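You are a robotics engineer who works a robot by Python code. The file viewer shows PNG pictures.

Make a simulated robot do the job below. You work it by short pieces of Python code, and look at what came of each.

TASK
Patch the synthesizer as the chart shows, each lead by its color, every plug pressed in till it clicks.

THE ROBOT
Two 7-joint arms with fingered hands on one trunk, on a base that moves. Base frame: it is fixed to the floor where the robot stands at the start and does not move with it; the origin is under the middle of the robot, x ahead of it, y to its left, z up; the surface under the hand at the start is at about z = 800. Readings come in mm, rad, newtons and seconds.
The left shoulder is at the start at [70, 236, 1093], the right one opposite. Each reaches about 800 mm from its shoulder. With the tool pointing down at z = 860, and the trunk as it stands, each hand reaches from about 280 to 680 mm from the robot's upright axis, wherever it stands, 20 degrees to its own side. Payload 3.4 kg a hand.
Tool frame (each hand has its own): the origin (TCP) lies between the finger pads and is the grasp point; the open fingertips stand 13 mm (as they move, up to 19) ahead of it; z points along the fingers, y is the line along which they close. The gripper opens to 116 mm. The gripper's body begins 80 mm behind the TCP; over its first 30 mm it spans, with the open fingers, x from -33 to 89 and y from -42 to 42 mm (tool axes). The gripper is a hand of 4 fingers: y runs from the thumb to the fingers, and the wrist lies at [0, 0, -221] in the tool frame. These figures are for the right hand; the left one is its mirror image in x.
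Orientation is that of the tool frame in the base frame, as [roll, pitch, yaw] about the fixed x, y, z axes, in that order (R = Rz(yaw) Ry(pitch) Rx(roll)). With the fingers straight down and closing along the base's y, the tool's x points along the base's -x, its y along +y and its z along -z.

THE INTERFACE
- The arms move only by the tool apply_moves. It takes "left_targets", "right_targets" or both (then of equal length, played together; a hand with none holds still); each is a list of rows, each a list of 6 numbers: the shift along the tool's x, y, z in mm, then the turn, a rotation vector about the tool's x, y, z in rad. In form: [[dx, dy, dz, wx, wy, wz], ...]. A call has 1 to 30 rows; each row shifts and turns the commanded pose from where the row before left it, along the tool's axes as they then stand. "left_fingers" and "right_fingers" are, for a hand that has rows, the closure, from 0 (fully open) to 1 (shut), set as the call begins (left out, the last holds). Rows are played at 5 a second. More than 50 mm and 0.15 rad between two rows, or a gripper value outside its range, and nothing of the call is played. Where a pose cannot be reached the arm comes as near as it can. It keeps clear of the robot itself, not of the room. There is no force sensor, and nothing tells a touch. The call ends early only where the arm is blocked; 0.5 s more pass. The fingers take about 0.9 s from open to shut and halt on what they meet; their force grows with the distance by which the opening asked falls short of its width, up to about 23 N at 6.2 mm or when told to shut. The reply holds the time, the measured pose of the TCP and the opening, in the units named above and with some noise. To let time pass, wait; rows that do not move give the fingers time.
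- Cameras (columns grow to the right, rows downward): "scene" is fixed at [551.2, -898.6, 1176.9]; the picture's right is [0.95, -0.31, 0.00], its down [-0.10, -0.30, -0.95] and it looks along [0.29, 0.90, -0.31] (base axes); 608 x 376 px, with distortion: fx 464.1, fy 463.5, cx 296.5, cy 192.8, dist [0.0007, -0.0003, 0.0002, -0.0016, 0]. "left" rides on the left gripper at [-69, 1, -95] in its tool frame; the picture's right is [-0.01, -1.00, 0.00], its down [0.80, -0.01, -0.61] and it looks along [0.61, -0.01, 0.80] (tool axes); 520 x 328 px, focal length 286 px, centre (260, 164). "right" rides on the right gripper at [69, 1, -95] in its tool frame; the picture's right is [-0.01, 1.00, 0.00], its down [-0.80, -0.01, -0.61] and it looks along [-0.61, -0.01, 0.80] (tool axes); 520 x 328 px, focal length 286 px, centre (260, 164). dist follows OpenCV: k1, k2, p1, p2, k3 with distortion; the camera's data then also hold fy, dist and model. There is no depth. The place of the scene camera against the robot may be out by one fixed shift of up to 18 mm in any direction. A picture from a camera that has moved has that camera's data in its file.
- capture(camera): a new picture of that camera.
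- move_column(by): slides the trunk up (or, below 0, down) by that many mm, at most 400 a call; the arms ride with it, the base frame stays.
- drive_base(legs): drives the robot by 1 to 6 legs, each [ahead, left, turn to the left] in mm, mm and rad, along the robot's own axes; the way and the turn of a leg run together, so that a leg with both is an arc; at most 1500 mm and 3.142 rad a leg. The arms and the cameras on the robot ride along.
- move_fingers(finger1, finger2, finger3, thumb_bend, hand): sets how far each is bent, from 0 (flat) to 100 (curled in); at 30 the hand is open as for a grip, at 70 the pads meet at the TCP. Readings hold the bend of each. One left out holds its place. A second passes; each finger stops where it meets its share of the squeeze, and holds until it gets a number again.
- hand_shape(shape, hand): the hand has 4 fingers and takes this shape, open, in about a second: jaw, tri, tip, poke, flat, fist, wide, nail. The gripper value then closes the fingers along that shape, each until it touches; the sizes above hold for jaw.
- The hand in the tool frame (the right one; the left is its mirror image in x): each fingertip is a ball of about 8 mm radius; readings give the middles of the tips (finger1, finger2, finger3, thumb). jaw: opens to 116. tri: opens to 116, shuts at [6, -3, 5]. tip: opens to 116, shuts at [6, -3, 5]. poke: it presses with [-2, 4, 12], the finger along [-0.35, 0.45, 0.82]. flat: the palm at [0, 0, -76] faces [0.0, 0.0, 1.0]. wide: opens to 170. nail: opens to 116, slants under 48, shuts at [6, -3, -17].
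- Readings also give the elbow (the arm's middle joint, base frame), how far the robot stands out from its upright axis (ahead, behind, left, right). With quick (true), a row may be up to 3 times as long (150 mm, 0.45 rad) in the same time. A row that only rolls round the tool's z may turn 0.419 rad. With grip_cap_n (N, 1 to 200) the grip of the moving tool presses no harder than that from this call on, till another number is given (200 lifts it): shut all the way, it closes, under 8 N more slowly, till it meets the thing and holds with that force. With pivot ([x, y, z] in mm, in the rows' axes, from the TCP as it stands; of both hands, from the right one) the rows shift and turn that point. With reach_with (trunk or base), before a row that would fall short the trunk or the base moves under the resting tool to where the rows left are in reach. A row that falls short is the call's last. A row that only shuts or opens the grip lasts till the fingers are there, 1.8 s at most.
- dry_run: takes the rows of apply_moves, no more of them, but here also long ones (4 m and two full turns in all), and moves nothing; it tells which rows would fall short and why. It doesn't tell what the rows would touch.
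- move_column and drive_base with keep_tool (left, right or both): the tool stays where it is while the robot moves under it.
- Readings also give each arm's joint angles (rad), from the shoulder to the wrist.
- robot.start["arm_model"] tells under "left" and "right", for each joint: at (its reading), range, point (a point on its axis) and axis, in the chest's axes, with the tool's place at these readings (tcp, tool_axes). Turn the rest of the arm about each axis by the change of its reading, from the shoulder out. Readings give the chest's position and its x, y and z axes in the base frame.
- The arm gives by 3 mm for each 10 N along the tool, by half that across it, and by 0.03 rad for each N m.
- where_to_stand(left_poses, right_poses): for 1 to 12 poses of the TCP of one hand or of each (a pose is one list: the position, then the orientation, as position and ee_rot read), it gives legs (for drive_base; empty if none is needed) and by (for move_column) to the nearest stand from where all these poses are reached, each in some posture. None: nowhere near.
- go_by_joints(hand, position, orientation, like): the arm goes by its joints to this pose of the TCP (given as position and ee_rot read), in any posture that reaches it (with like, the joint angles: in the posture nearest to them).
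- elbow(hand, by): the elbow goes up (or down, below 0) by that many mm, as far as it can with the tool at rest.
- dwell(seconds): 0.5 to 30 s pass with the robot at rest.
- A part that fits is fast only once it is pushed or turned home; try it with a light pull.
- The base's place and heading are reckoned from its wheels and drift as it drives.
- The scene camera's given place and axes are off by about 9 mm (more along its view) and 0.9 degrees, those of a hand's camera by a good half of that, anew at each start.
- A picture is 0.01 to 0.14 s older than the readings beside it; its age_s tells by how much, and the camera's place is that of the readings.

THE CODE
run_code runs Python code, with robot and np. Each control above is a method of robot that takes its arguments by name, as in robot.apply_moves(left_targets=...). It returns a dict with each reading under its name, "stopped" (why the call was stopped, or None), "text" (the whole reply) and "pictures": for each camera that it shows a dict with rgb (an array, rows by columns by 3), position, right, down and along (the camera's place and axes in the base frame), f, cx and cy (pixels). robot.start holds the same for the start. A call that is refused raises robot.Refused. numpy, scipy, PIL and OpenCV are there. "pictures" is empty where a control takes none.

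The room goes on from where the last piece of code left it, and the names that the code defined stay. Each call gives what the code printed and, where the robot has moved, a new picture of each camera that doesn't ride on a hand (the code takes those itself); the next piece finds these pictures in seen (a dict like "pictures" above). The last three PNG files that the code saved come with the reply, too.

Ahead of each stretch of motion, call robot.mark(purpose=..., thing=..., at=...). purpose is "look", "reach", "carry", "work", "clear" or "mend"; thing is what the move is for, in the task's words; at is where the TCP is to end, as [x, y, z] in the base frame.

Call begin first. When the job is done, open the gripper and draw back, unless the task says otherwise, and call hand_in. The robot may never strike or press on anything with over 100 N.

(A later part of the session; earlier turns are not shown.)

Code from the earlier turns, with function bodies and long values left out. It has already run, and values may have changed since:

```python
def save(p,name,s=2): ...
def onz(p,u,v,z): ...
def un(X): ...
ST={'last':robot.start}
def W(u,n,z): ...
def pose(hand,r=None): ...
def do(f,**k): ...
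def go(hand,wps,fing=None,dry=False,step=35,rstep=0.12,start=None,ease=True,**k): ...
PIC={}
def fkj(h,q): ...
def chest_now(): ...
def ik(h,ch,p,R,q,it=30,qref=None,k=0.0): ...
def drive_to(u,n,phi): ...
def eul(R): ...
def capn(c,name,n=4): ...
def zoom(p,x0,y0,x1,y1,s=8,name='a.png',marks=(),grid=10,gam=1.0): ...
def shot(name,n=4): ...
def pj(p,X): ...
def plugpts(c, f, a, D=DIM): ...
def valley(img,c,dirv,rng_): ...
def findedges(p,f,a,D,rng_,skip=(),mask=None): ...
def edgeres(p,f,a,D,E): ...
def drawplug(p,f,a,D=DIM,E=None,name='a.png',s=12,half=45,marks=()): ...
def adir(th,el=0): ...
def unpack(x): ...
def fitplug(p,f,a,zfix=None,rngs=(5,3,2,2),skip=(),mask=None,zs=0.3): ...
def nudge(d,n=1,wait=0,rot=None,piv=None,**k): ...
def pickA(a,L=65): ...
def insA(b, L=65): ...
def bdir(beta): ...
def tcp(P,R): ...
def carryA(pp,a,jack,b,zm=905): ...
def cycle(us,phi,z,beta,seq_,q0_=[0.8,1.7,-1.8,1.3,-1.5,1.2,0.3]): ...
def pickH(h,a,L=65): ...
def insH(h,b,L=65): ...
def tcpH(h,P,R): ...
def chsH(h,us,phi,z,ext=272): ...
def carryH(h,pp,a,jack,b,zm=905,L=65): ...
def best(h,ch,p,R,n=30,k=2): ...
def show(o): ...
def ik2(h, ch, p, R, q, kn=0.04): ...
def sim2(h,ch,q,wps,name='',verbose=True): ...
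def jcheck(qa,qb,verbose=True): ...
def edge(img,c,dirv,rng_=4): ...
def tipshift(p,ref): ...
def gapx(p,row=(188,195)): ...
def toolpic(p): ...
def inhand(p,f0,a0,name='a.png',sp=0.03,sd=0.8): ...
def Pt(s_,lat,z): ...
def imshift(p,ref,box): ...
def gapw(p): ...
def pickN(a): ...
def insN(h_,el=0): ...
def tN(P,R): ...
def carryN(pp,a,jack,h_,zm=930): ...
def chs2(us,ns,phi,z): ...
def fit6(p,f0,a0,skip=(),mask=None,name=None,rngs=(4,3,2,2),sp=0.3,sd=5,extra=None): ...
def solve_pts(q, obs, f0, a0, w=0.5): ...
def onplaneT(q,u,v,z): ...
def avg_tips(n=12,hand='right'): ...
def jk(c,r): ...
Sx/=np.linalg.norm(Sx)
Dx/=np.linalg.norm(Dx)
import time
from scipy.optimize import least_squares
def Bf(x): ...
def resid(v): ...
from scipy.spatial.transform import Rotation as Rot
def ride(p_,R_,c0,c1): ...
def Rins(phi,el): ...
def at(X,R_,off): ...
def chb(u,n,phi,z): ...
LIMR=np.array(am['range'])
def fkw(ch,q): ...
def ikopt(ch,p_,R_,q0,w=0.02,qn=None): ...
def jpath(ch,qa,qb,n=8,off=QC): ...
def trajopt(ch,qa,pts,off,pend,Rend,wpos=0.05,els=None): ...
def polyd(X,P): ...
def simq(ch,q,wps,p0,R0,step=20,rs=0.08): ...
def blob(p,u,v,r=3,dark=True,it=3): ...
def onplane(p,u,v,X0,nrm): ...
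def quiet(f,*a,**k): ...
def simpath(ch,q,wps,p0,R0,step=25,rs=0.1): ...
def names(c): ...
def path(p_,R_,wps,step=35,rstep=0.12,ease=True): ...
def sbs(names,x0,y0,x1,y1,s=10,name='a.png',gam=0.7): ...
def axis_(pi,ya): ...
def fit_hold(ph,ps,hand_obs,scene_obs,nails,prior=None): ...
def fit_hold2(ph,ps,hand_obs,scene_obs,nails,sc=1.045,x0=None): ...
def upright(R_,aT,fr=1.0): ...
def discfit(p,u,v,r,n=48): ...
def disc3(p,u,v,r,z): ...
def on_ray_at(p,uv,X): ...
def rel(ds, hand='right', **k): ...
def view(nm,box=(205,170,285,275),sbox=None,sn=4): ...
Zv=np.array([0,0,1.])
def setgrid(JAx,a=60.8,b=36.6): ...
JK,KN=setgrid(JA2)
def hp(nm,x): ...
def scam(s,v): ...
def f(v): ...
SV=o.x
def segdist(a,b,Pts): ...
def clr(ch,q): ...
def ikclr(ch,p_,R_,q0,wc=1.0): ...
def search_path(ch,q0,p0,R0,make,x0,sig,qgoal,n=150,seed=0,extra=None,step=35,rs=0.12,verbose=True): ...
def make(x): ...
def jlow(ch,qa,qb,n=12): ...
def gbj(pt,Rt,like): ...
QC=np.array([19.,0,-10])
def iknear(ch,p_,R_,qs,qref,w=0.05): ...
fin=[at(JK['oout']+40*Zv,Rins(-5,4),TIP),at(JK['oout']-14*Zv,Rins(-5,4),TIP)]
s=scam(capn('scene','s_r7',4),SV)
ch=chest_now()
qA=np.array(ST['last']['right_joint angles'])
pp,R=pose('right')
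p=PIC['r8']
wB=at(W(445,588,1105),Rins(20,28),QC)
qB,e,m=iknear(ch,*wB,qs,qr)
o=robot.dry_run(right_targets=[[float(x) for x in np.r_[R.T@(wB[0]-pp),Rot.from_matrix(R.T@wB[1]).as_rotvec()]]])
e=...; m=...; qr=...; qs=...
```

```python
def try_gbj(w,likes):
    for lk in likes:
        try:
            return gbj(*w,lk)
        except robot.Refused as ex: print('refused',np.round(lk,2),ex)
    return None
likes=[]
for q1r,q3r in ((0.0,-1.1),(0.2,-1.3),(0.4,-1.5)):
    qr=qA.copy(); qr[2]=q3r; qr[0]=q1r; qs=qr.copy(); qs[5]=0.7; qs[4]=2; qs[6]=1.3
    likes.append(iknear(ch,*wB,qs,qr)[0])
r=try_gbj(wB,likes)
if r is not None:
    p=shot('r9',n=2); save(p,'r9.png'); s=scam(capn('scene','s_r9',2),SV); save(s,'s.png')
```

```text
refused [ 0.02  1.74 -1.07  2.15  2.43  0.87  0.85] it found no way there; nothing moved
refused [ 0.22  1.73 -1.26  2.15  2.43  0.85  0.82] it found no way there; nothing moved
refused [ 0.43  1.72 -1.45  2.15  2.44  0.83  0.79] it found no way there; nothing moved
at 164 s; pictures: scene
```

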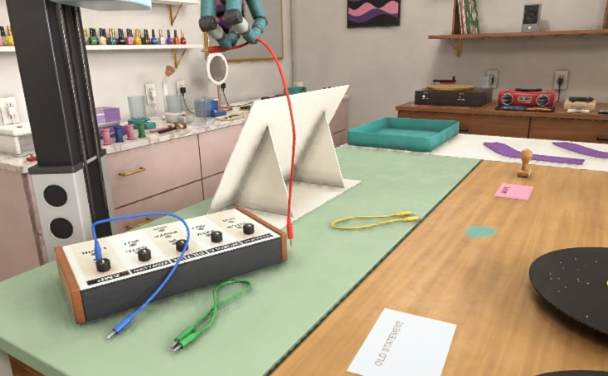

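```python
def Rfull(phi,el,roll=0):
    return Rins(phi,el)@Rot.from_rotvec([0,0,np.radians(roll)]).as_matrix()
def desc(R_):
    z=un(R_[:,2]); x=un(R_[:,0]); el=np.degrees(np.arcsin(np.clip(-z[2],-1,1))); phi=np.degrees(np.arctan2(z[0],z[1]))
    rv=Rot.from_matrix(Rins(phi,el).T@R_).as_rotvec(); return np.array([phi,el,np.degrees(rv[2])])
def simrows(ch,q,poses,sub=3):
    Qs=[];es=[]; p0,R0,_=fkw(ch,q)
    for (p1_,R1_) in poses:
        rv=Rot.from_matrix(R1_@R0.T).as_rotvec()
        for i in range(1,sub+1):
            q,e=ik('right',ch,p0+(p1_-p0)*i/sub,Rot.from_rotvec(rv*i/sub).as_matrix()@R0,q)
        Qs.append(q); es.append(e); p0,R0=p1_,R1_
    return np.array(Qs),max(es)
def jplan(ch,qa,pts,off,pend,Rend,qend0,q5x=2.35,wpos=0.04,wroll=1.0,wsw=1.0):
    # smooth joint path through Q points; keeps q5 near q5x where q6 is near 0
    n=len(pts)+1
    x0=np.array([qa+(qend0-qa)*(i+1)/n for i in range(n)])
    def f(x):
        Qs=np.vstack([qa,x.reshape(n,7)])
        e=[(np.diff(Qs,axis=0)*np.array([wsw,wsw,wsw,1,1,1,1])).ravel(), np.diff(Qs,2,axis=0).ravel()]
        for i in range(n-1):
            a,b,_=fkw(ch,Qs[i+1]); e.append((a+b@off-pts[i])*wpos); e.append([b[2,1]*wroll,(Qs[i+1][4]-q5x)*3*np.exp(-(Qs[i+1][5]/0.45)**2)])
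        a,b,_=fkw(ch,Qs[-1]); e.append((a-pend)); e.append(Rot.from_matrix(b@Rend.T).as_rotvec()*200)
        m=np.minimum(Qs-LIMR[:,0],LIMR[:,1]-Qs); e.append((0.5*np.exp(-3*m)).ravel())
        return np.concatenate(e)
    o=least_squares(f,x0.ravel(),max_nfev=30); return o.x.reshape(n,7)
pp,R=pose('right'); Q0=pp+R@QC; QB=wB[0]+wB[1]@QC
pts=[Q0+(QB-Q0)*t for t in np.linspace(0,1,9)[1:-1]]
for q5x in (2.1,2.35,2.55):
    Qp=jplan(ch,qA,pts,QC,*wB,likes[1],q5x=q5x)
    wps=[fkw(ch,x)[:2] for x in Qp[:-1]]+[wB]
    poses=path(pp,R,wps,30,0.12); Qs,e=simrows(ch,qA,poses)
    print(q5x,len(poses),Qs[-1].round(2),round(e,3),np.abs(np.diff(Qs,axis=0)).max().round(2))
    for x in Qp: print('    ',x.round(2),desc(fkw(ch,x)[1]).round())
    print(Qs.round(2))
```

```text
2.1 13 [ 2.    2.33 -2.53  2.2   0.15 -0.38  2.51] 0.128 0.68
     [ 1.24  1.79 -1.48  1.91  1.55 -1.08  1.81] [40. 75. 12.]
     [ 1.16  1.85 -1.48  1.92  1.66 -0.89  1.56] [50. 69. 13.]
     [ 1.08  1.89 -1.51  1.92  1.81 -0.68  1.33] [54. 62. 12.]
     [ 1.    1.92 -1.55  1.95  1.96 -0.43  1.15] [53. 54. 10.]
     [ 0.92  1.93 -1.62  2.01  2.07 -0.14  1.01] [46. 46.  5.]
     [ 0.85  1.9  -1.68  2.06  2.13  0.18  0.91] [39. 38. -0.]
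     [ 0.8   1.83 -1.74  2.11  2.25  0.5   0.83] [30. 31. -1.]
     [ 0.78  1.72 -1.77  2.15  2.44  0.8   0.74] [20. 28.  0.]
[[ 1.32  1.75 -1.5   1.91  1.48 -1.21  2.02]
 [ 1.31  1.78 -1.52  1.91  1.52 -1.12  1.87]
 [ 1.31  1.81 -1.56  1.92  1.57 -1.03  1.73]
 [ 1.31  1.84 -1.6   1.92  1.63 -0.93  1.57]
 [ 1.32  1.88 -1.66  1.92  1.7  -0.79  1.42]
 [ 1.33  1.92 -1.75  1.94  1.77 -0.63  1.29]
 [ 1.34  1.95 -1.84  1.97  1.79 -0.45  1.22]
 [ 1.31  1.96 -1.91  2.01  1.72 -0.24  1.26]
 [ 1.48  1.99 -2.12  2.05  1.04 -0.13  1.85]
 [ 1.91  2.17 -2.45  2.09  0.71 -0.23  1.98]
 [ 1.95  2.21 -2.53  2.12  0.16 -0.25  2.51]
 [ 1.98  2.29 -2.53  2.18  0.15 -0.34  2.51]
 [ 2.    2.33 -2.53  2.2   0.15 -0.38  2.51]]
2.35 14 [ 1.96  2.26 -2.53  2.2  -0.01 -0.4   2.72] 0.113 0.9
     [ 1.25  1.78 -1.47  1.9   1.57 -1.1   1.77] [43. 76. 13.]
     [ 1.17  1.83 -1.47  1.88  1.7  -0.94  1.48] [55. 70. 16.]
     [ 1.09  1.86 -1.49  1.87  1.88 -0.76  1.22] [61. 63. 15.]
     [ 1.01  1.9  -1.53  1.89  2.08 -0.54  1.01] [60. 55. 14.]
     [ 0.93  1.92 -1.59  1.96  2.27 -0.26  0.86] [52. 48. 11.]
     [ 0.87  1.91 -1.66  2.05  2.34  0.08  0.78] [41. 41.  5.]
     [ 0.82  1.85 -1.73  2.12  2.38  0.43  0.75] [31. 34.  1.]
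     [ 0.79  1.72 -1.79  2.15  2.44  0.8   0.73] [20. 28.  0.]
[[ 1.32  1.74 -1.5   1.91  1.48 -1.22  2.02]
 [ 1.32  1.77 -1.52  1.9   1.53 -1.15  1.87]
 [ 1.31  1.79 -1.54  1.89  1.58 -1.08  1.72]
 [ 1.31  1.82 -1.58  1.89  1.64 -1.01  1.56]
 [ 1.32  1.84 -1.62  1.88  1.72 -0.91  1.39]
 [ 1.33  1.87 -1.69  1.87  1.82 -0.79  1.22]
 [ 1.35  1.9  -1.78  1.89  1.93 -0.64  1.09]
 [ 1.35  1.94 -1.86  1.94  1.94 -0.46  1.09]
 [ 1.31  1.95 -1.91  2.    1.85 -0.26  1.18]
 [ 1.27  1.94 -1.95  2.05  0.95 -0.09  2.07]
 [ 1.81  2.1  -2.39  2.1   0.61 -0.24  2.2 ]
 [ 1.92  2.14 -2.53  2.13  0.03 -0.3   2.72]
 [ 1.94  2.22 -2.53  2.18  0.   -0.37  2.72]
 [ 1.96  2.26 -2.53  2.2  -0.01 -0.4   2.72]]
2.55 15 [ 1.97  2.28 -2.53  2.2   0.04 -0.39  2.66] 0.119 0.8
     [ 1.24  1.78 -1.47  1.88  1.58 -1.11  1.74] [45. 77. 14.]
     [ 1.16  1.81 -1.46  1.86  1.73 -0.97  1.42] [59. 71. 17.]
     [ 1.08  1.84 -1.48  1.83  1.93 -0.8   1.13] [65. 64. 17.]
     [ 1.    1.88 -1.51  1.84  2.17 -0.6   0.9 ] [65. 56. 17.]
     [ 0.92  1.91 -1.57  1.92  2.4  -0.33  0.75] [57. 48. 15.]
     [ 0.86  1.91 -1.63  2.04  2.51  0.02  0.68] [43. 43. 10.]
     [ 0.82  1.85 -1.71  2.13  2.49  0.41  0.69] [30. 36.  3.]
     [ 0.79  1.72 -1.78  2.15  2.44  0.8   0.74] [20. 28.  0.]
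[[ 1.32  1.74 -1.5   1.9   1.48 -1.22  2.01]
 [ 1.32  1.76 -1.51  1.89  1.53 -1.17  1.87]
 [ 1.32  1.78 -1.53  1.88  1.58 -1.11  1.71]
 [ 1.32  1.8  -1.56  1.87  1.64 -1.04  1.56]
 [ 1.32  1.82 -1.6   1.85  1.72 -0.98  1.39]
 [ 1.33  1.84 -1.66  1.84  1.83 -0.88  1.21]
 [ 1.35  1.87 -1.74  1.84  1.94 -0.75  1.06]
 [ 1.36  1.9  -1.82  1.87  2.03 -0.61  0.99]
 [ 1.37  1.93 -1.9   1.92  2.07 -0.46  0.98]
 [ 1.29  1.94 -1.9   1.99  1.94 -0.25  1.14]
 [ 1.33  1.95 -1.99  2.05  1.15 -0.12  1.92]
 [ 1.82  2.1  -2.39  2.1   0.67 -0.28  2.19]
 [ 1.93  2.15 -2.53  2.14  0.13 -0.33  2.66]
 [ 1.96  2.23 -2.53  2.18  0.07 -0.38  2.66]
 [ 1.97  2.28 -2.53  2.2   0.04 -0.39  2.66]]
at 164 s; pictures: none, as the robot has not moved
```

```python
tail=[at(W(450,570,1020),Rins(10,14),QC)]+fin
res=[]
for f1,e1 in ((50,70),(65,65),(80,65),(95,65)):
  for f2,e2 in ((50,45),(65,45),(80,45),(65,35),(50,32)):
    for roll in (0,15):
        wps=[at(Q0+(QB-Q0)*0.3,Rfull(f1,e1,roll),QC),at(Q0+(QB-Q0)*0.65,Rfull(f2,e2,roll*0.7),QC),wB]
        poses=path(pp,R,wps+tail,30,0.12); Qs,e=simrows(ch,qA,poses,sub=2)
        m=np.minimum(Qs-LIMR[:,0],LIMR[:,1]-Qs).min(); dq=np.abs(np.diff(Qs,axis=0)).max()
        if e<0.01: print(f1,e1,f2,e2,roll,len(poses),Qs[-1].round(2),'m %.2f dq %.2f'%(m,dq),'q5max %.2f'%Qs[:,4].max())
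```

```text
50 70 65 45 0 26 [ 0.57  0.52 -2.2   1.18  2.81  1.86  1.25] m 0.04 dq 0.31 q5max 2.81
50 70 65 45 15 23 [ 0.47  0.57 -2.01  1.18  2.65  1.83  1.17] m 0.08 dq 0.30 q5max 2.65
50 70 80 45 0 29 [ 0.57  0.52 -2.2   1.18  2.82  1.86  1.25] m 0.02 dq 0.33 q5max 2.82
50 70 80 45 15 27 [ 0.57  0.52 -2.21  1.18  2.82  1.86  1.25] m 0.03 dq 0.32 q5max 2.82
50 70 65 35 0 27 [ 0.57  0.52 -2.21  1.18  2.83  1.87  1.26] m 0.01 dq 0.32 q5max 2.83
50 70 65 35 15 24 [ 0.57  0.52 -2.21  1.18  2.82  1.86  1.25] m 0.00 dq 0.34 q5max 2.82
50 70 50 32 0 24 [ 0.57  0.52 -2.22  1.18  2.83  1.87  1.26] m 0.00 dq 0.35 q5max 2.83
50 70 50 32 15 22 [ 0.57  0.52 -2.21  1.18  2.82  1.87  1.25] m 0.02 dq 0.33 q5max 2.82
65 65 50 45 0 25 [ 0.27  0.62 -1.67  1.18  2.38  1.74  1.04] m 0.19 dq 0.51 q5max 2.41
65 65 65 45 0 27 [ 0.58  0.51 -2.22  1.18  2.83  1.87  1.26] m 0.01 dq 0.32 q5max 2.83
65 65 65 45 15 24 [ 0.49  0.56 -2.05  1.18  2.68  1.84  1.18] m 0.07 dq 0.27 q5max 2.68
65 65 80 45 0 29 [ 0.57  0.52 -2.2   1.18  2.82  1.86  1.25] m 0.03 dq 0.34 q5max 2.82
65 65 80 45 15 27 [ 0.58  0.51 -2.22  1.18  2.83  1.87  1.26] m 0.01 dq 0.33 q5max 2.83
65 65 65 35 0 28 [ 0.57  0.52 -2.21  1.18  2.82  1.87  1.26] m 0.02 dq 0.36 q5max 2.82
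65 65 65 35 15 25 [ 0.58  0.51 -2.22  1.18  2.83  1.87  1.26] m 0.01 dq 0.34 q5max 2.83
65 65 50 32 0 26 [ 0.58  0.52 -2.22  1.18  2.83  1.87  1.26] m 0.02 dq 0.34 q5max 2.83
65 65 50 32 15 24 [ 0.57  0.52 -2.22  1.18  2.83  1.87  1.26] m 0.01 dq 0.33 q5max 2.83
80 65 50 45 0 29 [ 0.19  0.62 -1.52  1.18  2.27  1.69  1.  ] m 0.24 dq 0.65 q5max 2.41
80 65 50 45 15 26 [ 0.13  0.61 -1.43  1.18  2.2   1.66  0.97] m 0.28 dq 0.62 q5max 2.41
80 65 65 45 0 29 [ 0.58  0.52 -2.22  1.18  2.83  1.87  1.26] m 0.02 dq 0.35 q5max 2.83
80 65 65 45 15 26 [ 0.52  0.54 -2.12  1.18  2.74  1.85  1.21] m 0.06 dq 0.28 q5max 2.74
80 65 80 45 0 31 [ 0.57  0.52 -2.21  1.18  2.82  1.87  1.26] m 0.02 dq 0.42 q5max 2.82
80 65 80 45 15 28 [ 0.57  0.52 -2.21  1.18  2.82  1.86  1.25] m 0.04 dq 0.33 q5max 2.82
80 65 65 35 0 30 [ 0.57  0.52 -2.2   1.18  2.82  1.86  1.25] m 0.02 dq 0.54 q5max 2.84
80 65 65 35 15 27 [ 0.58  0.51 -2.22  1.18  2.83  1.87  1.26] m 0.02 dq 0.35 q5max 2.83
80 65 50 32 0 30 [ 0.57  0.52 -2.21  1.18  2.82  1.86  1.25] m 0.00 dq 0.33 q5max 2.82
80 65 50 32 15 27 [ 0.57  0.52 -2.2   1.18  2.82  1.86  1.25] m 0.04 dq 0.32 q5max 2.82
95 65 50 45 0 33 [ 0.26  0.62 -1.65  1.18  2.36  1.73  1.03] m 0.20 dq 0.40 q5max 2.41
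95 65 50 45 15 30 [ 0.13  0.61 -1.42  1.18  2.19  1.66  0.97] m 0.28 dq 0.43 q5max 2.41
95 65 65 45 0 33 [ 0.57  0.52 -2.21  1.18  2.83  1.87  1.26] m 0.02 dq 0.34 q5max 2.83
95 65 65 45 15 30 [ 0.56  0.53 -2.18  1.18  2.8   1.86  1.24] m 0.04 dq 0.30 q5max 2.80
95 65 80 45 0 34 [ 0.57  0.52 -2.21  1.18  2.82  1.87  1.26] m 0.03 dq 0.39 q5max 2.83
95 65 80 45 15 30 [ 0.57  0.52 -2.22  1.18  2.83  1.87  1.26] m 0.00 dq 0.36 q5max 2.83
95 65 65 35 0 34 [ 0.57  0.52 -2.21  1.18  2.83  1.87  1.26] m 0.00 dq 0.52 q5max 2.86
95 65 65 35 15 31 [ 0.57  0.52 -2.21  1.18  2.82  1.86  1.25] m 0.00 dq 0.45 q5max 2.86
95 65 50 32 0 33 [ 0.57  0.52 -2.2   1.18  2.82  1.86  1.25] m 0.03 dq 0.44 q5max 2.82
95 65 50 32 15 30 [ 0.57  0.52 -2.21  1.18  2.83  1.87  1.26] m 0.03 dq 0.34 q5max 2.83
at 164 s; pictures: none, as the robot has not moved
```

```python
r=None
for X,f2,e2 in [(W(445,588,1085),20,22),(W(440,585,1120),25,36),(W(420,590,1130),25,40),(W(450,600,1140),30,40)]:
    w=at(X,Rins(f2,e2),QC); qr=qA.copy(); qr[2]=-1.1; qr[0]=0.0; qs=qr.copy(); qs[5]=0.7; qs[4]=2; qs[6]=1.3
    qq,e,m=iknear(ch,*w,qs,qr)
    if m<0.15: print('skip',qq.round(2)); continue
    r=try_gbj(w,[qq])
    if r is not None: break
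if r is not None:
    p=shot('r9',n=2); save(p,'r9.png'); s=scam(capn('scene','s_r9',2),SV); save(s,'s.png')
```

```text
refused [-0.    1.61 -1.11  2.04  2.27  0.97  0.91] it found no way there; nothing moved
refused [-0.06  1.94 -0.98  2.21  2.48  0.67  0.92] it found no way there; nothing moved
refused [-0.12  2.07 -0.95  2.2   2.45  0.58  1.07] it found no way there; nothing moved
refused [-0.18  2.09 -0.82  2.19  2.44  0.52  1.07] it found no way there; nothing moved
at 164 s; pictures: scene
```

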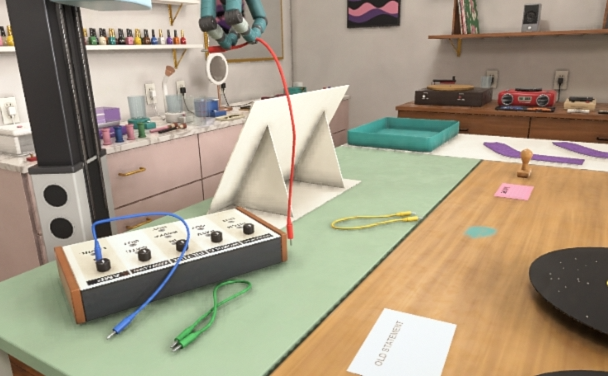

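```python
def swivel(ch,q,dz):
    # self-motion until the elbow has changed height by dz
    p_,R_,P_=fkw(ch,q); z0=P_[3][2]; q=q.copy()
    for i in range(400):
        Jm=fkj('right',q)[3]; nv=np.linalg.svd(Jm)[2][-1]
        zc=fkw(ch,q)[2][3][2]; dzq=fkw(ch,q+1e-3*nv)[2][3][2]-zc
        if (dz<0 and zc<=z0+dz) or (dz>0 and zc>=z0+dz): break
        if abs(dzq)<2e-3: break
        qn=q+0.02*nv*np.sign(dzq)*np.sign(dz); qn,e=ik('right',ch,p_,R_,qn)
        if np.minimum(qn-LIMR[:,0],LIMR[:,1]-qn).min()<0.06: break
        q=qn
    return q,fkw(ch,q)[2][3][2]-z0
for dz in (-50,-100,-150):
    q1_,d_=swivel(ch,qA,dz); print('elbow',dz,round(d_),q1_.round(2),un(fkw(ch,q1_)[2][3]).round())
    for f1,e1,f2,e2 in ((20,62,20,45),(35,62,30,45),(45,62,40,42),(55,62,50,40),(35,55,35,30),(50,55,50,30)):
        wps=[at(Q0+(QB-Q0)*0.3,Rfull(f1,e1),QC),at(Q0+(QB-Q0)*0.65,Rfull(f2,e2),QC),wB]
        poses=path(pp,R,wps+tail,30,0.12); Qs,e=simrows(ch,q1_,poses,sub=2)
        m=np.minimum(Qs-LIMR[:,0],LIMR[:,1]-Qs).min(); dq=np.abs(np.diff(Qs,axis=0)).max()
        print('   ',f1,e1,f2,e2,len(poses),Qs[-1].round(2),'e %.2f m %.2f dq %.2f'%(e,m,dq),'q5max %.2f'%Qs[:,4].max())
```

```text
elbow -50 -50 [ 2.27  1.81 -2.3   1.91  1.33 -1.43  2.04] [ 203.  321. 1377.]
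    20 62 20 45 17 [ 1.89  2.32 -2.54  2.21  0.05 -0.47  2.69] e 0.96 m 0.03 dq 0.54 q5max 1.28
    35 62 30 45 18 [ 1.88  2.31 -2.54  2.23  0.03 -0.49  2.71] e 0.96 m 0.01 dq 0.92 q5max 1.30
    45 62 40 42 21 [ 1.85  2.52 -2.55  2.26 -0.31 -0.38  2.96] e 0.91 m 0.02 dq 0.37 q5max 1.32
    55 62 50 40 23 [ 1.85  2.55 -2.54  2.26 -0.28 -0.34  2.92] e 0.92 m 0.02 dq 0.40 q5max 1.50
    35 55 35 30 20 [ 1.84  2.55 -2.54  2.26 -0.35 -0.35  3.  ] e 0.92 m 0.01 dq 0.42 q5max 1.30
    50 55 50 30 23 [ 1.88  2.56 -2.55  2.24 -0.3  -0.33  2.92] e 0.91 m 0.01 dq 0.40 q5max 1.64
elbow -100 -79 [ 2.56  1.9  -2.5   1.91  1.24 -1.53  2.02] [ 209.  318. 1348.]
    20 62 20 45 17 [ 1.87  2.32 -2.53  2.24  0.02 -0.49  2.73] e 0.96 m 0.02 dq 0.79 q5max 1.19
    35 62 30 45 18 [ 1.88  2.53 -2.56  2.24 -0.24 -0.36  2.87] e 0.91 m 0.01 dq 0.38 q5max 1.22
    45 62 40 42 21 [ 1.87  2.57 -2.54  2.24 -0.29 -0.32  2.91] e 0.92 m 0.00 dq 0.44 q5max 1.23
    55 62 50 40 23 [ 1.84  2.54 -2.54  2.27 -0.33 -0.36  2.98] e 0.92 m 0.02 dq 0.39 q5max 1.38
    35 55 35 30 20 [ 1.86  2.56 -2.54  2.25 -0.29 -0.33  2.92] e 0.92 m 0.00 dq 0.45 q5max 1.21
    50 55 50 30 23 [ 1.88  2.56 -2.55  2.24 -0.29 -0.33  2.91] e 0.91 m 0.01 dq 0.40 q5max 1.61
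elbow -150 -79 [ 2.56  1.9  -2.5   1.91  1.24 -1.53  2.02] [ 209.  318. 1348.]
    20 62 20 45 17 [ 1.87  2.32 -2.53  2.24  0.02 -0.49  2.73] e 0.96 m 0.02 dq 0.79 q5max 1.19
    35 62 30 45 18 [ 1.88  2.53 -2.56  2.24 -0.24 -0.36  2.87] e 0.91 m 0.01 dq 0.38 q5max 1.22
    45 62 40 42 21 [ 1.87  2.57 -2.54  2.24 -0.29 -0.32  2.91] e 0.92 m 0.00 dq 0.44 q5max 1.23
    55 62 50 40 23 [ 1.84  2.54 -2.54  2.27 -0.33 -0.36  2.98] e 0.92 m 0.02 dq 0.39 q5max 1.38
    35 55 35 30 20 [ 1.86  2.56 -2.54  2.25 -0.29 -0.33  2.92] e 0.92 m 0.00 dq 0.45 q5max 1.21
    50 55 50 30 23 [ 1.88  2.56 -2.55  2.24 -0.29 -0.33  2.91] e 0.91 m 0.01 dq 0.40 q5max 1.61
at 164 s; pictures: none, as the robot has not moved
```

```python
def evalpath(ch,q,pp,R,wps,step=30,rs=0.12):
    poses=path(pp,R,wps,step,rs); Qs,e=simrows(ch,q,poses,sub=2)
    m=np.minimum(Qs-LIMR[:,0],LIMR[:,1]-Qs); dq=np.abs(np.diff(Qs,axis=0)).max()
    return poses,Qs,e,m,dq
t0=time.time()
for zc in (1060,1010):
  for f1,e1,f2,e2 in ((30,75,30,50),(45,72,45,50),(60,72,55,50),(60,70,70,50),(45,65,45,40),(60,65,60,40),(75,65,60,45)):
    for roll in (0,15):
        wps=[at(W(425,610,zc+40),Rfull(f1,e1,roll),QC),at(W(440,595,zc),Rfull(f2,e2,roll),QC),at(W(460,550,min(zc,1020)-10),Rfull(15,20,0),QC)]+fin
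        poses,Qs,e,m,dq=evalpath(ch,qA,pp,R,wps)
        if e<0.01: print(zc,f1,e1,f2,e2,roll,len(poses),Qs[-1].round(2),'m %.2f j%d dq %.2f'%(m.min(),m.min(0).argmin()+1,dq),'q5max %.2f'%Qs[:,4].max())
print(time.time()-t0)
qq=np.array([0.57,0.52,-2.2,1.18,2.81,1.86,1.25]); qq,_=ik('right',ch,*fin[1],qq)
for dz in (5,-10,-30,-60):
    q1_,d_=swivel(ch,qq,dz); print(dz,round(d_),q1_.round(2),un(fkw(ch,q1_)[2][3]).round())
```

```text
1060 60 72 55 50 0 24 [ 0.55  0.53 -2.18  1.18  2.79  1.86  1.24] m 0.00 j3 dq 0.29 q5max 2.79
1060 60 72 55 50 15 21 [ 0.46  0.57 -2.    1.18  2.64  1.82  1.16] m 0.09 j6 dq 0.26 q5max 2.64
1060 45 65 45 40 0 21 [ 0.55  0.53 -2.18  1.18  2.79  1.86  1.24] m 0.00 j3 dq 0.59 q5max 2.79
1060 45 65 45 40 15 18 [ 0.56  0.53 -2.18  1.18  2.8   1.86  1.24] m 0.01 j3 dq 0.79 q5max 2.80
1060 75 65 60 45 15 24 [ 0.56  0.53 -2.18  1.18  2.79  1.86  1.24] m 0.01 j3 dq 1.32 q5max 2.80
1010 60 72 55 50 15 21 [ 0.5   0.56 -2.06  1.18  2.69  1.84  1.19] m 0.07 j6 dq 1.54 q5max 2.70
1010 45 65 45 40 0 21 [ 0.45  0.58 -1.98  1.18  2.62  1.82  1.15] m 0.10 j6 dq 0.28 q5max 2.62
1010 45 65 45 40 15 20 [ 0.55  0.53 -2.17  1.18  2.79  1.86  1.24] m 0.00 j3 dq 0.56 q5max 2.79
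9.6275794506073
5 0 [ 0.57  0.52 -2.2   1.18  2.81  1.86  1.25] [ 411.  350. 1202.]
-10 -10 [ 0.34  0.61 -1.77  1.18  2.46  1.77  1.07] [ 371.  322. 1192.]
-30 -30 [-0.13  0.52 -0.94  1.18  1.84  1.46  0.88] [ 334.  238. 1172.]
-60 -44 [-0.4   0.06 -0.09  1.18  1.02  0.99  0.94] [ 381.  128. 1158.]
at 164 s; pictures: none, as the robot has not moved
```

```python
Qp=jplan(ch,qA,pts,QC,*wB,likes[1],q5x=2.25)
r=None
for i in (6,5,3):
    w=fkw(ch,Qp[i])[:2]; print(i,Qp[i].round(2),desc(w[1]).round())
    r=try_gbj(w,[Qp[i]])
    if r is not None: break
if r is not None:
    p=shot('r9',n=2); save(p,'r9.png')
```

```text
6 [ 0.82  1.84 -1.74  2.11  2.32  0.46  0.78] [31. 33.  0.]
refused [ 0.82  1.84 -1.74  2.11  2.32  0.46  0.78] it found no way there; nothing moved
5 [ 0.87  1.91 -1.67  2.06  2.25  0.11  0.83] [40. 40.  3.]
refused [ 0.87  1.91 -1.67  2.06  2.25  0.11  0.83] it found no way there; nothing moved
3 [ 1.01  1.91 -1.54  1.91  2.04 -0.51  1.06] [57. 55. 13.]
t 165.4 None [1.004, 1.911, -1.539, 1.92, 2.037, -0.499, 1.061] [ 421.5  593.8 1119.7] [ 421.7  593.3 1119.4]
at 167 s; pictures: scene, r9.png
```

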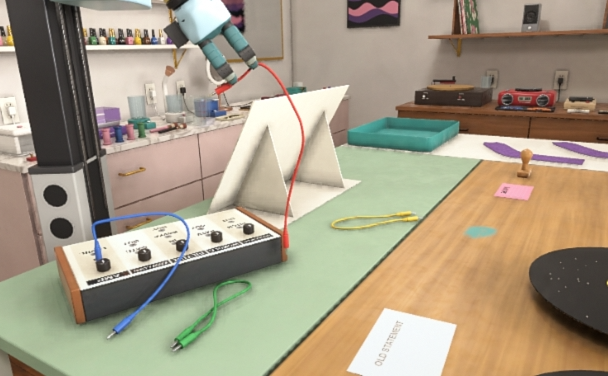

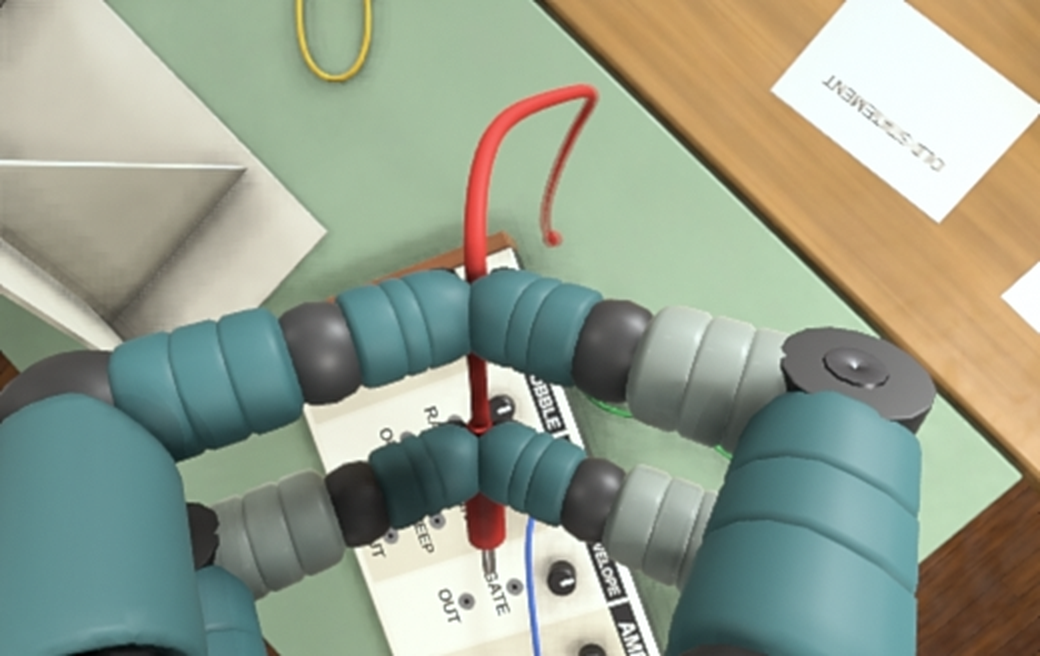

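```python
qN=np.array(ST['last']['right_joint angles']); ch=chest_now()
cands=[]
qr=qN.copy(); qr[2]=-1.1; qr[0]=0.0; qs=qr.copy(); qs[5]=0.7; qs[4]=2.3; qs[6]=0.9
cands.append((wB,iknear(ch,*wB,qs,qr)[0]))
w6=at(W(440,590,1110),Rins(30,33),QC); cands.append((w6,iknear(ch,*w6,qs,qr)[0]))
cands.append((fkw(ch,Qp[6])[:2],Qp[6]))
for w,lk in cands:
    print(lk.round(2),jlow(ch,qN,lk,4).round().tolist())
    r=try_gbj(w,[lk])
    if r is not None: break
if r is not None:
    p=shot('r10',n=2); save(p,'r10.png')
```

```text
[ 0.01  1.74 -1.07  2.15  2.43  0.87  0.86] [[422.0, 592.0, 1121.0, 1096.0], [456.0, 604.0, 1115.0, 1089.0], [474.0, 607.0, 1107.0, 1080.0], [471.0, 603.0, 1096.0, 1068.0], [445.0, 588.0, 1084.0, 1057.0]]
t 172.7 None [0.061, 1.752, -1.119, 2.161, 2.424, 0.869, 0.857] [ 446.2  587.7 1084.3] [ 445.   587.9 1083.5]
at 174 s; pictures: scene, r10.png
```

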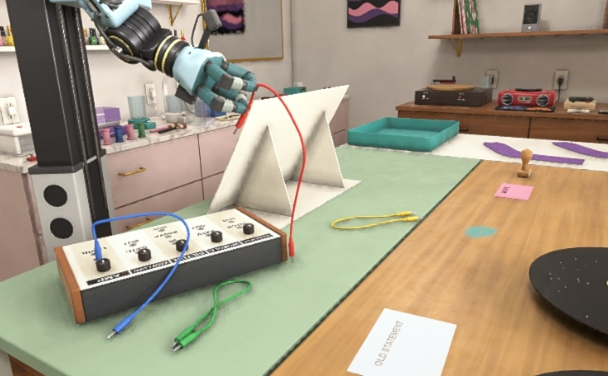

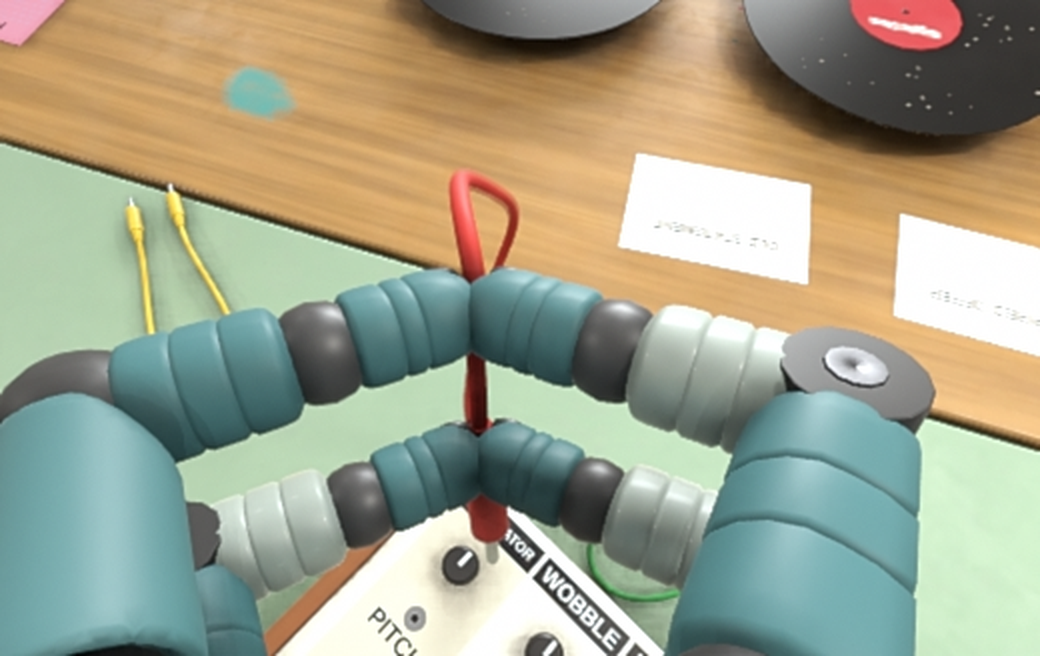

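```python
ch=chest_now(); q=np.array(ST['last']['right_joint angles']); pp,R=pose('right')
JK['oout']=W(484.5,480.5,855)
TIP=np.array([-66.,2,-10])
wps=[at(W(445,592,1050),Rins(20,20),QC),at(W(462,545,1005),Rins(15,12),QC),at(JK['oout']+35*Zv,Rins(0,2),TIP)]
poses,Qs,e,m,dq=evalpath(ch,q,pp,R,wps+[at(JK['oout']-14*Zv,Rins(0,0),TIP)]); print(Qs[-1].round(2),e,m.min(),min(clr(ch,x).min() for x in Qs))
robot.mark(purpose='carry',thing='red plug to OSCILLATOR OUT',at=list(np.round(wps[-1][0],1)))
go('right',wps,step=22)
p=shot('r11'); save(p,'r11.png'); s=scam(capn('scene','s_r11',6),SV); zoom(s,160,130,330,290,s=6,name='b.png',grid=10)
```

```text
[-0.    0.57 -1.22  1.09  1.92  1.58  0.99] 7.198225037996901e-06 0.40124200387991915 104.48476316483601
t 176.9 stopped None base [459.0, 373.7, -0.29] chest [460.1, 378.0, 1418.9]
right p [688.  -76.7 955.4] un [486.41 492.58 955.4 ] gap 0.0 q [-0.066, 0.764, -1.175, 1.48, 1.967, 1.609, 0.813] elb un [ 296.77  281.36 1204.  ]
 err [-0.21  0.11 -0.21] [ 0.02  0.23 -0.31]
zoom b.png px = 160-0.5+X/6, 130-0.5+Y/6
at 177 s; pictures: scene, r11.png, b.png
```

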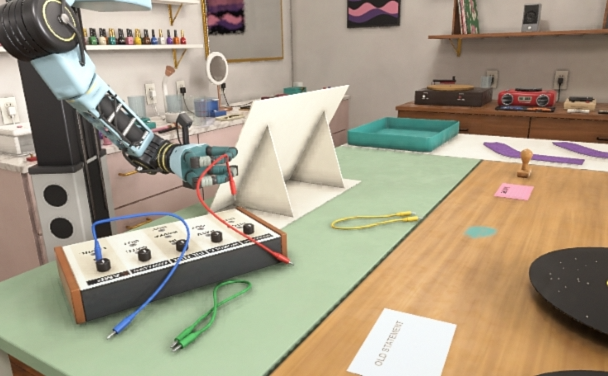

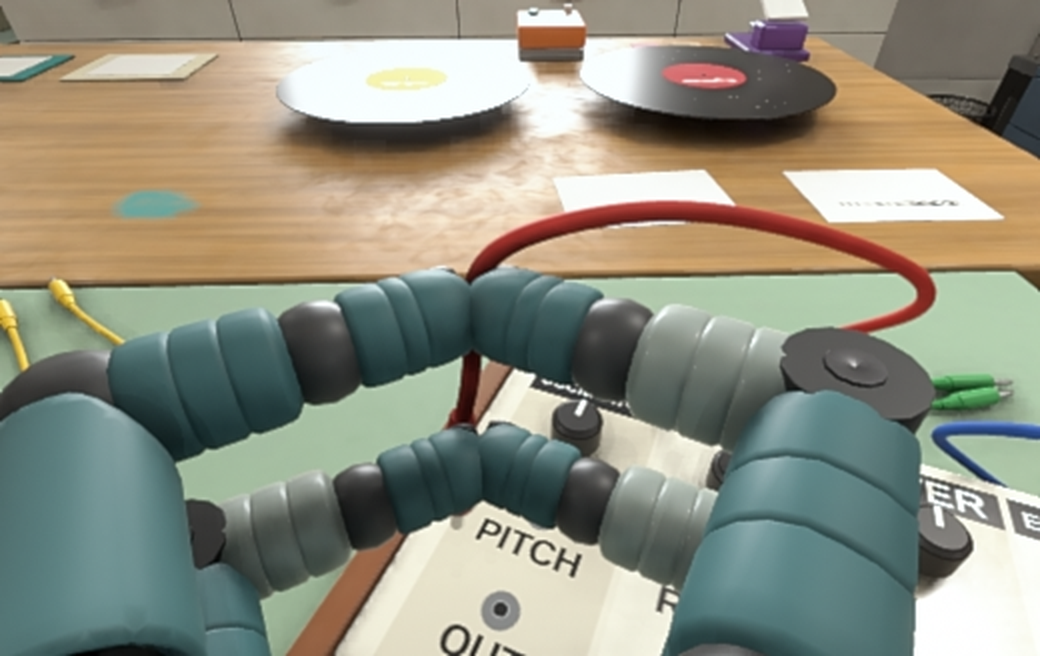

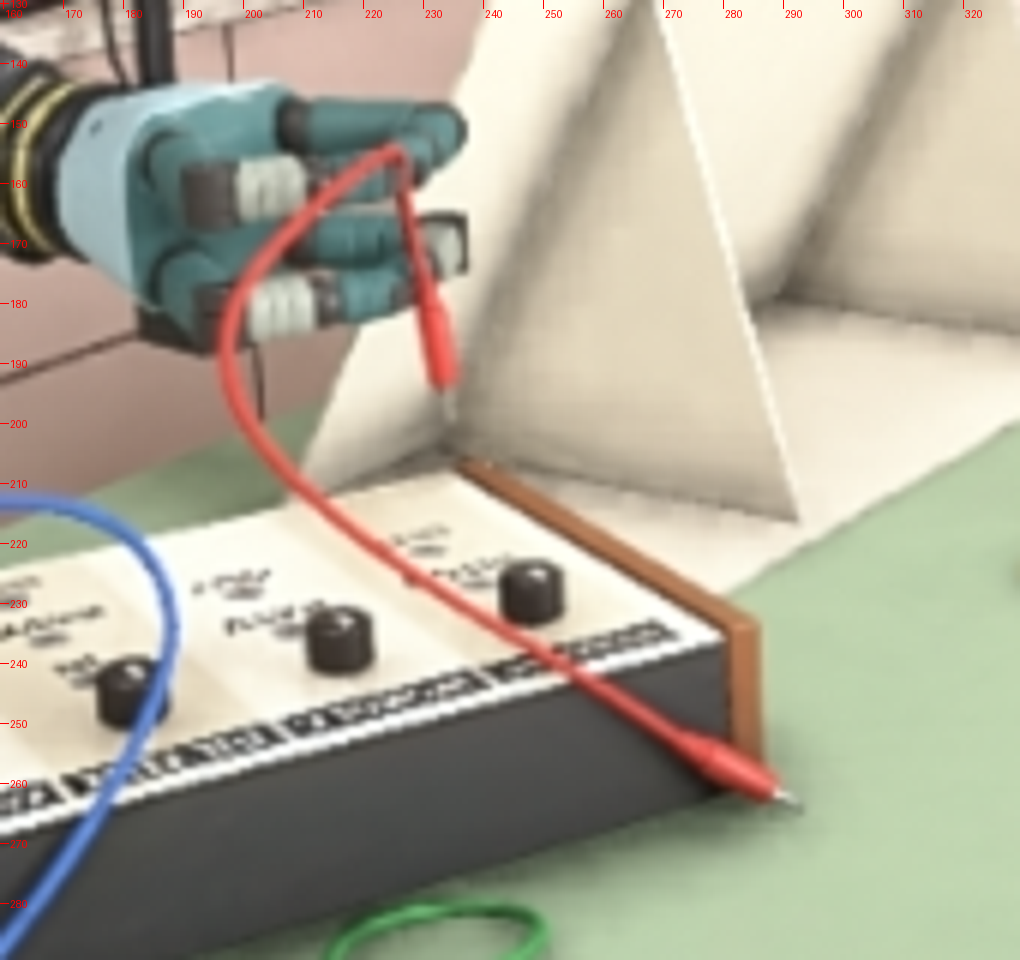

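```python
print(ST['last']['right_fingertips'])
r=do(robot.move_fingers,hand='right',finger2=58,finger3=58)
print(r['t'],r['right_fingertips'],r['right_bend'])
p=view('r12',box=(200,175,290,315),sbox=(205,140,255,230),sn=8)
```

```text
[[18.3, 6.1, -17.0], [-18.8, 5.2, -18.4], [-18.4, -3.6, -19.5], [19.4, -4.5, -16.4]]
179.6 [[18.3, 6.1, -17.0], [-19.4, 22.5, 2.1], [-19.4, -18.9, -0.2], [19.4, -4.5, -16.4]] [76.0, 61.0, 63.0, 56.0]
zoom a.png px = 200-0.5+X/7, 175-0.5+Y/7
zoom b.png px = 205-0.5+X/10, 140-0.5+Y/10
at 180 s; pictures: scene, a.png, b.png
```

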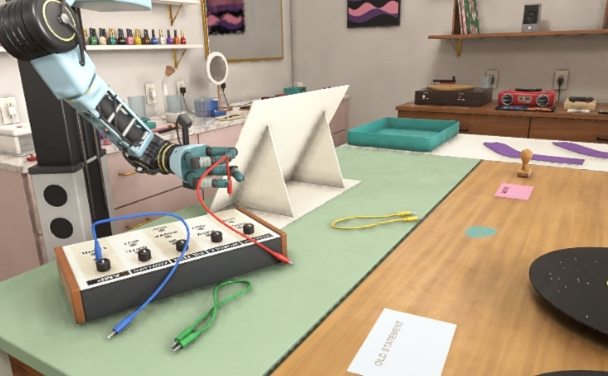

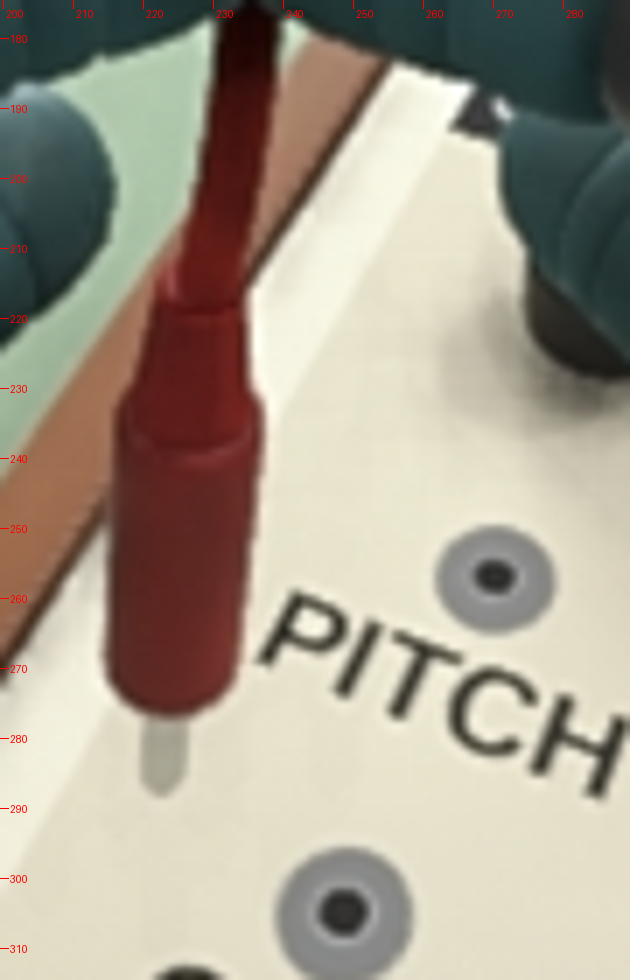

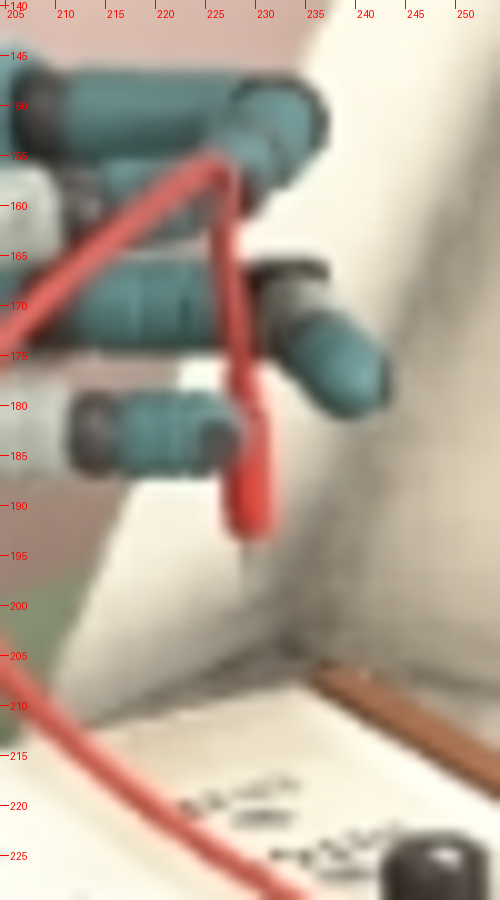

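```python
def widths(p,rows,x0,x1):
    out=[]
    for v_ in rows:
        row=p['rgb'][v_,x0:x1].astype(float); g=row[:,1]
        i=np.argmin(np.convolve(g,np.ones(7)/7,'same')[3:-3])+3
        def edge(d):
            j=i
            lo=g[i-4:i+5].min()
            gg=np.abs(np.diff(g)); rng=range(i,min(i+16,len(g)-1)) if d>0 else range(i-1,max(i-16,0),-1)
            j=max(rng,key=lambda k:gg[k]); w=gg[j-1:j+2]; return x0+0.5+(w*np.arange(j-1,j+2)).sum()/w.sum()
        a_,b_=edge(-1),edge(1); out.append((v_,round((a_+b_)/2,2),round(b_-a_,2)))
    return out
print(widths(p,range(240,268,4),205,245))
def fit3(ph,hand_obs,wobs,ps=None,scene_obs=(),anchor=None,x0=(-26,-4,-10,0,0)):
    t_,R_=ph['t'],ph['R']; B_=lambda x:t_+R_@np.asarray(x,float)
    def f(v):
        sh=v[:3]; a_=axis_(v[3],v[4]); e=[]
        for L_,uv,sd in hand_obs: e+=list((pj(ph,B_(sh+L_*a_))-uv)/sd)
        for L_,w_,sd in wobs:
            d=np.dot(B_(sh+L_*a_)-np.array(ph['position']),ph['along']); e.append((ph['f']*9.5/d-w_)/sd)
        if ps is not None:
            off_=v[5:7]
            for L_,uv,sd in scene_obs: e+=list((pj(ps,B_(sh+L_*a_))+off_-uv)/sd)
            for X_,uv,sd in anchor: e+=list((pj(ps,X_)+off_-uv)/sd)
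        else: e+=list(v[5:7])
        return np.array(e)
    o=least_squares(f,list(x0)+[0,0]); v=o.x; a_=axis_(v[3],v[4]); C_=np.linalg.inv(o.jac.T@o.jac)
    print('res',o.fun.round(1)); print('sh',v[:3].round(1),'pitch %.1f yaw %.1f'%(np.degrees(v[3]),np.degrees(v[4])),'off',v[5:].round(1),'sd',np.sqrt(np.diag(C_))[:5].round(2))
    print('tip',(v[:3]+38*a_).round(1),'world axis (Sx,Dx)',np.degrees([R_@a_@Sx,R_@a_@Dx]).round(1))
    return v[:3],a_
ZS=855.5
JO,D_,n_,sd_=disc3(p,248.6,305,9.7,ZS); print(un(JO).round(1),D_,n_,sd_)
JP,D_,n_,sd_=disc3(p,270.2,257.2,8.2,ZS); print(un(JP).round(1),D_,n_,sd_,np.linalg.norm(JO-JP))
s=scam(PIC['s_r12'],SV); print(pj(s,JO),pj(s,JP))
HO=[(-11.3,(228.3,215),0.6),(0,(226.3,232.3),0.5),(24,(223.8,269.2),0.4),(36.25,(222.5,285.2),0.4)]
shR,aRt=fit3(p,HO,[(2,21.0,0.3),(22,19.0,0.3)])
shR,aRt=fit3(p,HO,[(2,21.0,0.4),(22,19.0,0.4)],s,[(24,(229.3,192.7),0.5),(-11.3,(228.6,174),2.0)],[(JO,(230.7,221.2),0.5)])
```

```text
[(240, np.float64(226.27), np.float64(21.08)), (244, np.float64(225.9), np.float64(20.73)), (248, np.float64(224.22), np.float64(23.79)), (252, np.float64(225.33), np.float64(20.2)), (256, np.float64(224.99), np.float64(20.31)), (260, np.float64(224.72), np.float64(19.96)), (264, np.float64(224.44), np.float64(19.58))]
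[484.  480.3 855.5] 12.094662937648025 48 0.05035463436342128
[469.4 513.1 855.5] 12.141309649208461 48 0.055957742300515534 35.86855309771814
[229.97 219.81] [238.61 225.64]
res [-0.4 -1.6  0.5  1.9 -0.1 -0.3 -0.  -0.1 -0.9  0.9  0.   0. ]
sh [-28.6  -6.3 -10.5] pitch -7.9 yaw -7.0 off [0. 0.] sd [1.21 0.22 0.98 0.01 0.01]
tip [-65.9 -10.9 -15.6] world axis (Sx,Dx) [  2.1 -11.9]
res [-0.4 -1.9  0.5  2.  -0.1 -0.1  0.1 -0.2  0.9  1.9  1.2  0.3  0.3  0.9 -1.2 -0.5]
sh [-25.4  -5.8 -13. ] pitch -6.5 yaw -7.0 off [0.1 1.1] sd [0.88 0.19 0.73 0.01 0.01]
tip [-62.9 -10.5 -17.3] world axis (Sx,Dx) [  2.7 -10.7]
at 180 s; pictures: none, as the robot has not moved
```

```python
shR=np.array([-26.3,-5.9,-12.2]); aRt=axis_(np.radians(-6.3),np.radians(-7))
tipT=shR+38*aRt
def lowest(p_,R_):
    out={}
    for nm,x in {'box front':(-47,0,-82),'box back':(-47,0,-115),'palm':(-33,0,-76),'kn+':(-29,65,-42),'kn-':(-29,-65,-42),'P+':(-27,27,5),'P-':(-27,-27,5)}.items():
        X=p_+R_@np.array(x,float); out[nm]=(round(X[2]-ZS,1),round((X-JK['oout'])@Dx))
    return out
Rn=upright(p['R'],aRt,0.55); print(desc(Rn))
w=at(JO+4*Zv,Rn,tipT); print(lowest(*at(JO-5*Zv,Rn,tipT)))
robot.mark(purpose='carry',thing='red plug to OSCILLATOR OUT',at=list(np.round(w[0],1)))
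go('right',[w],step=12,start=(p['t'],p['R']))
p=view('r13',box=(200,195,270,305),sbox=(205,155,255,235),sn=8)
```

```text
[-0.2  -2.45 -3.9 ]
{'box front': (np.float64(9.6), -56), 'box back': (np.float64(8.2), -86), 'palm': (np.float64(23.9), -52), 'kn+': (np.float64(33.7), 6), 'kn-': (np.float64(24.9), -48), 'P+': (np.float64(35.1), 32), 'P-': (np.float64(31.5), 10)}
t 181.0 stopped None base [459.0, 373.7, -0.29] chest [460.1, 378.2, 1418.9]
right p [682.2 -84.  926.1] un [477.31 494.6  926.1 ] gap 0.0 q [-0.037, 0.623, -1.19, 1.176, 1.888, 1.616, 0.899] elb un [ 327.12  264.38 1181.3 ]
 err [ 0.12 -0.87  1.6 ] [-0.18  0.08  0.32]
zoom a.png px = 200-0.5+X/9, 195-0.5+Y/9
zoom b.png px = 205-0.5+X/11, 155-0.5+Y/11
at 181 s; pictures: scene, a.png, b.png
```

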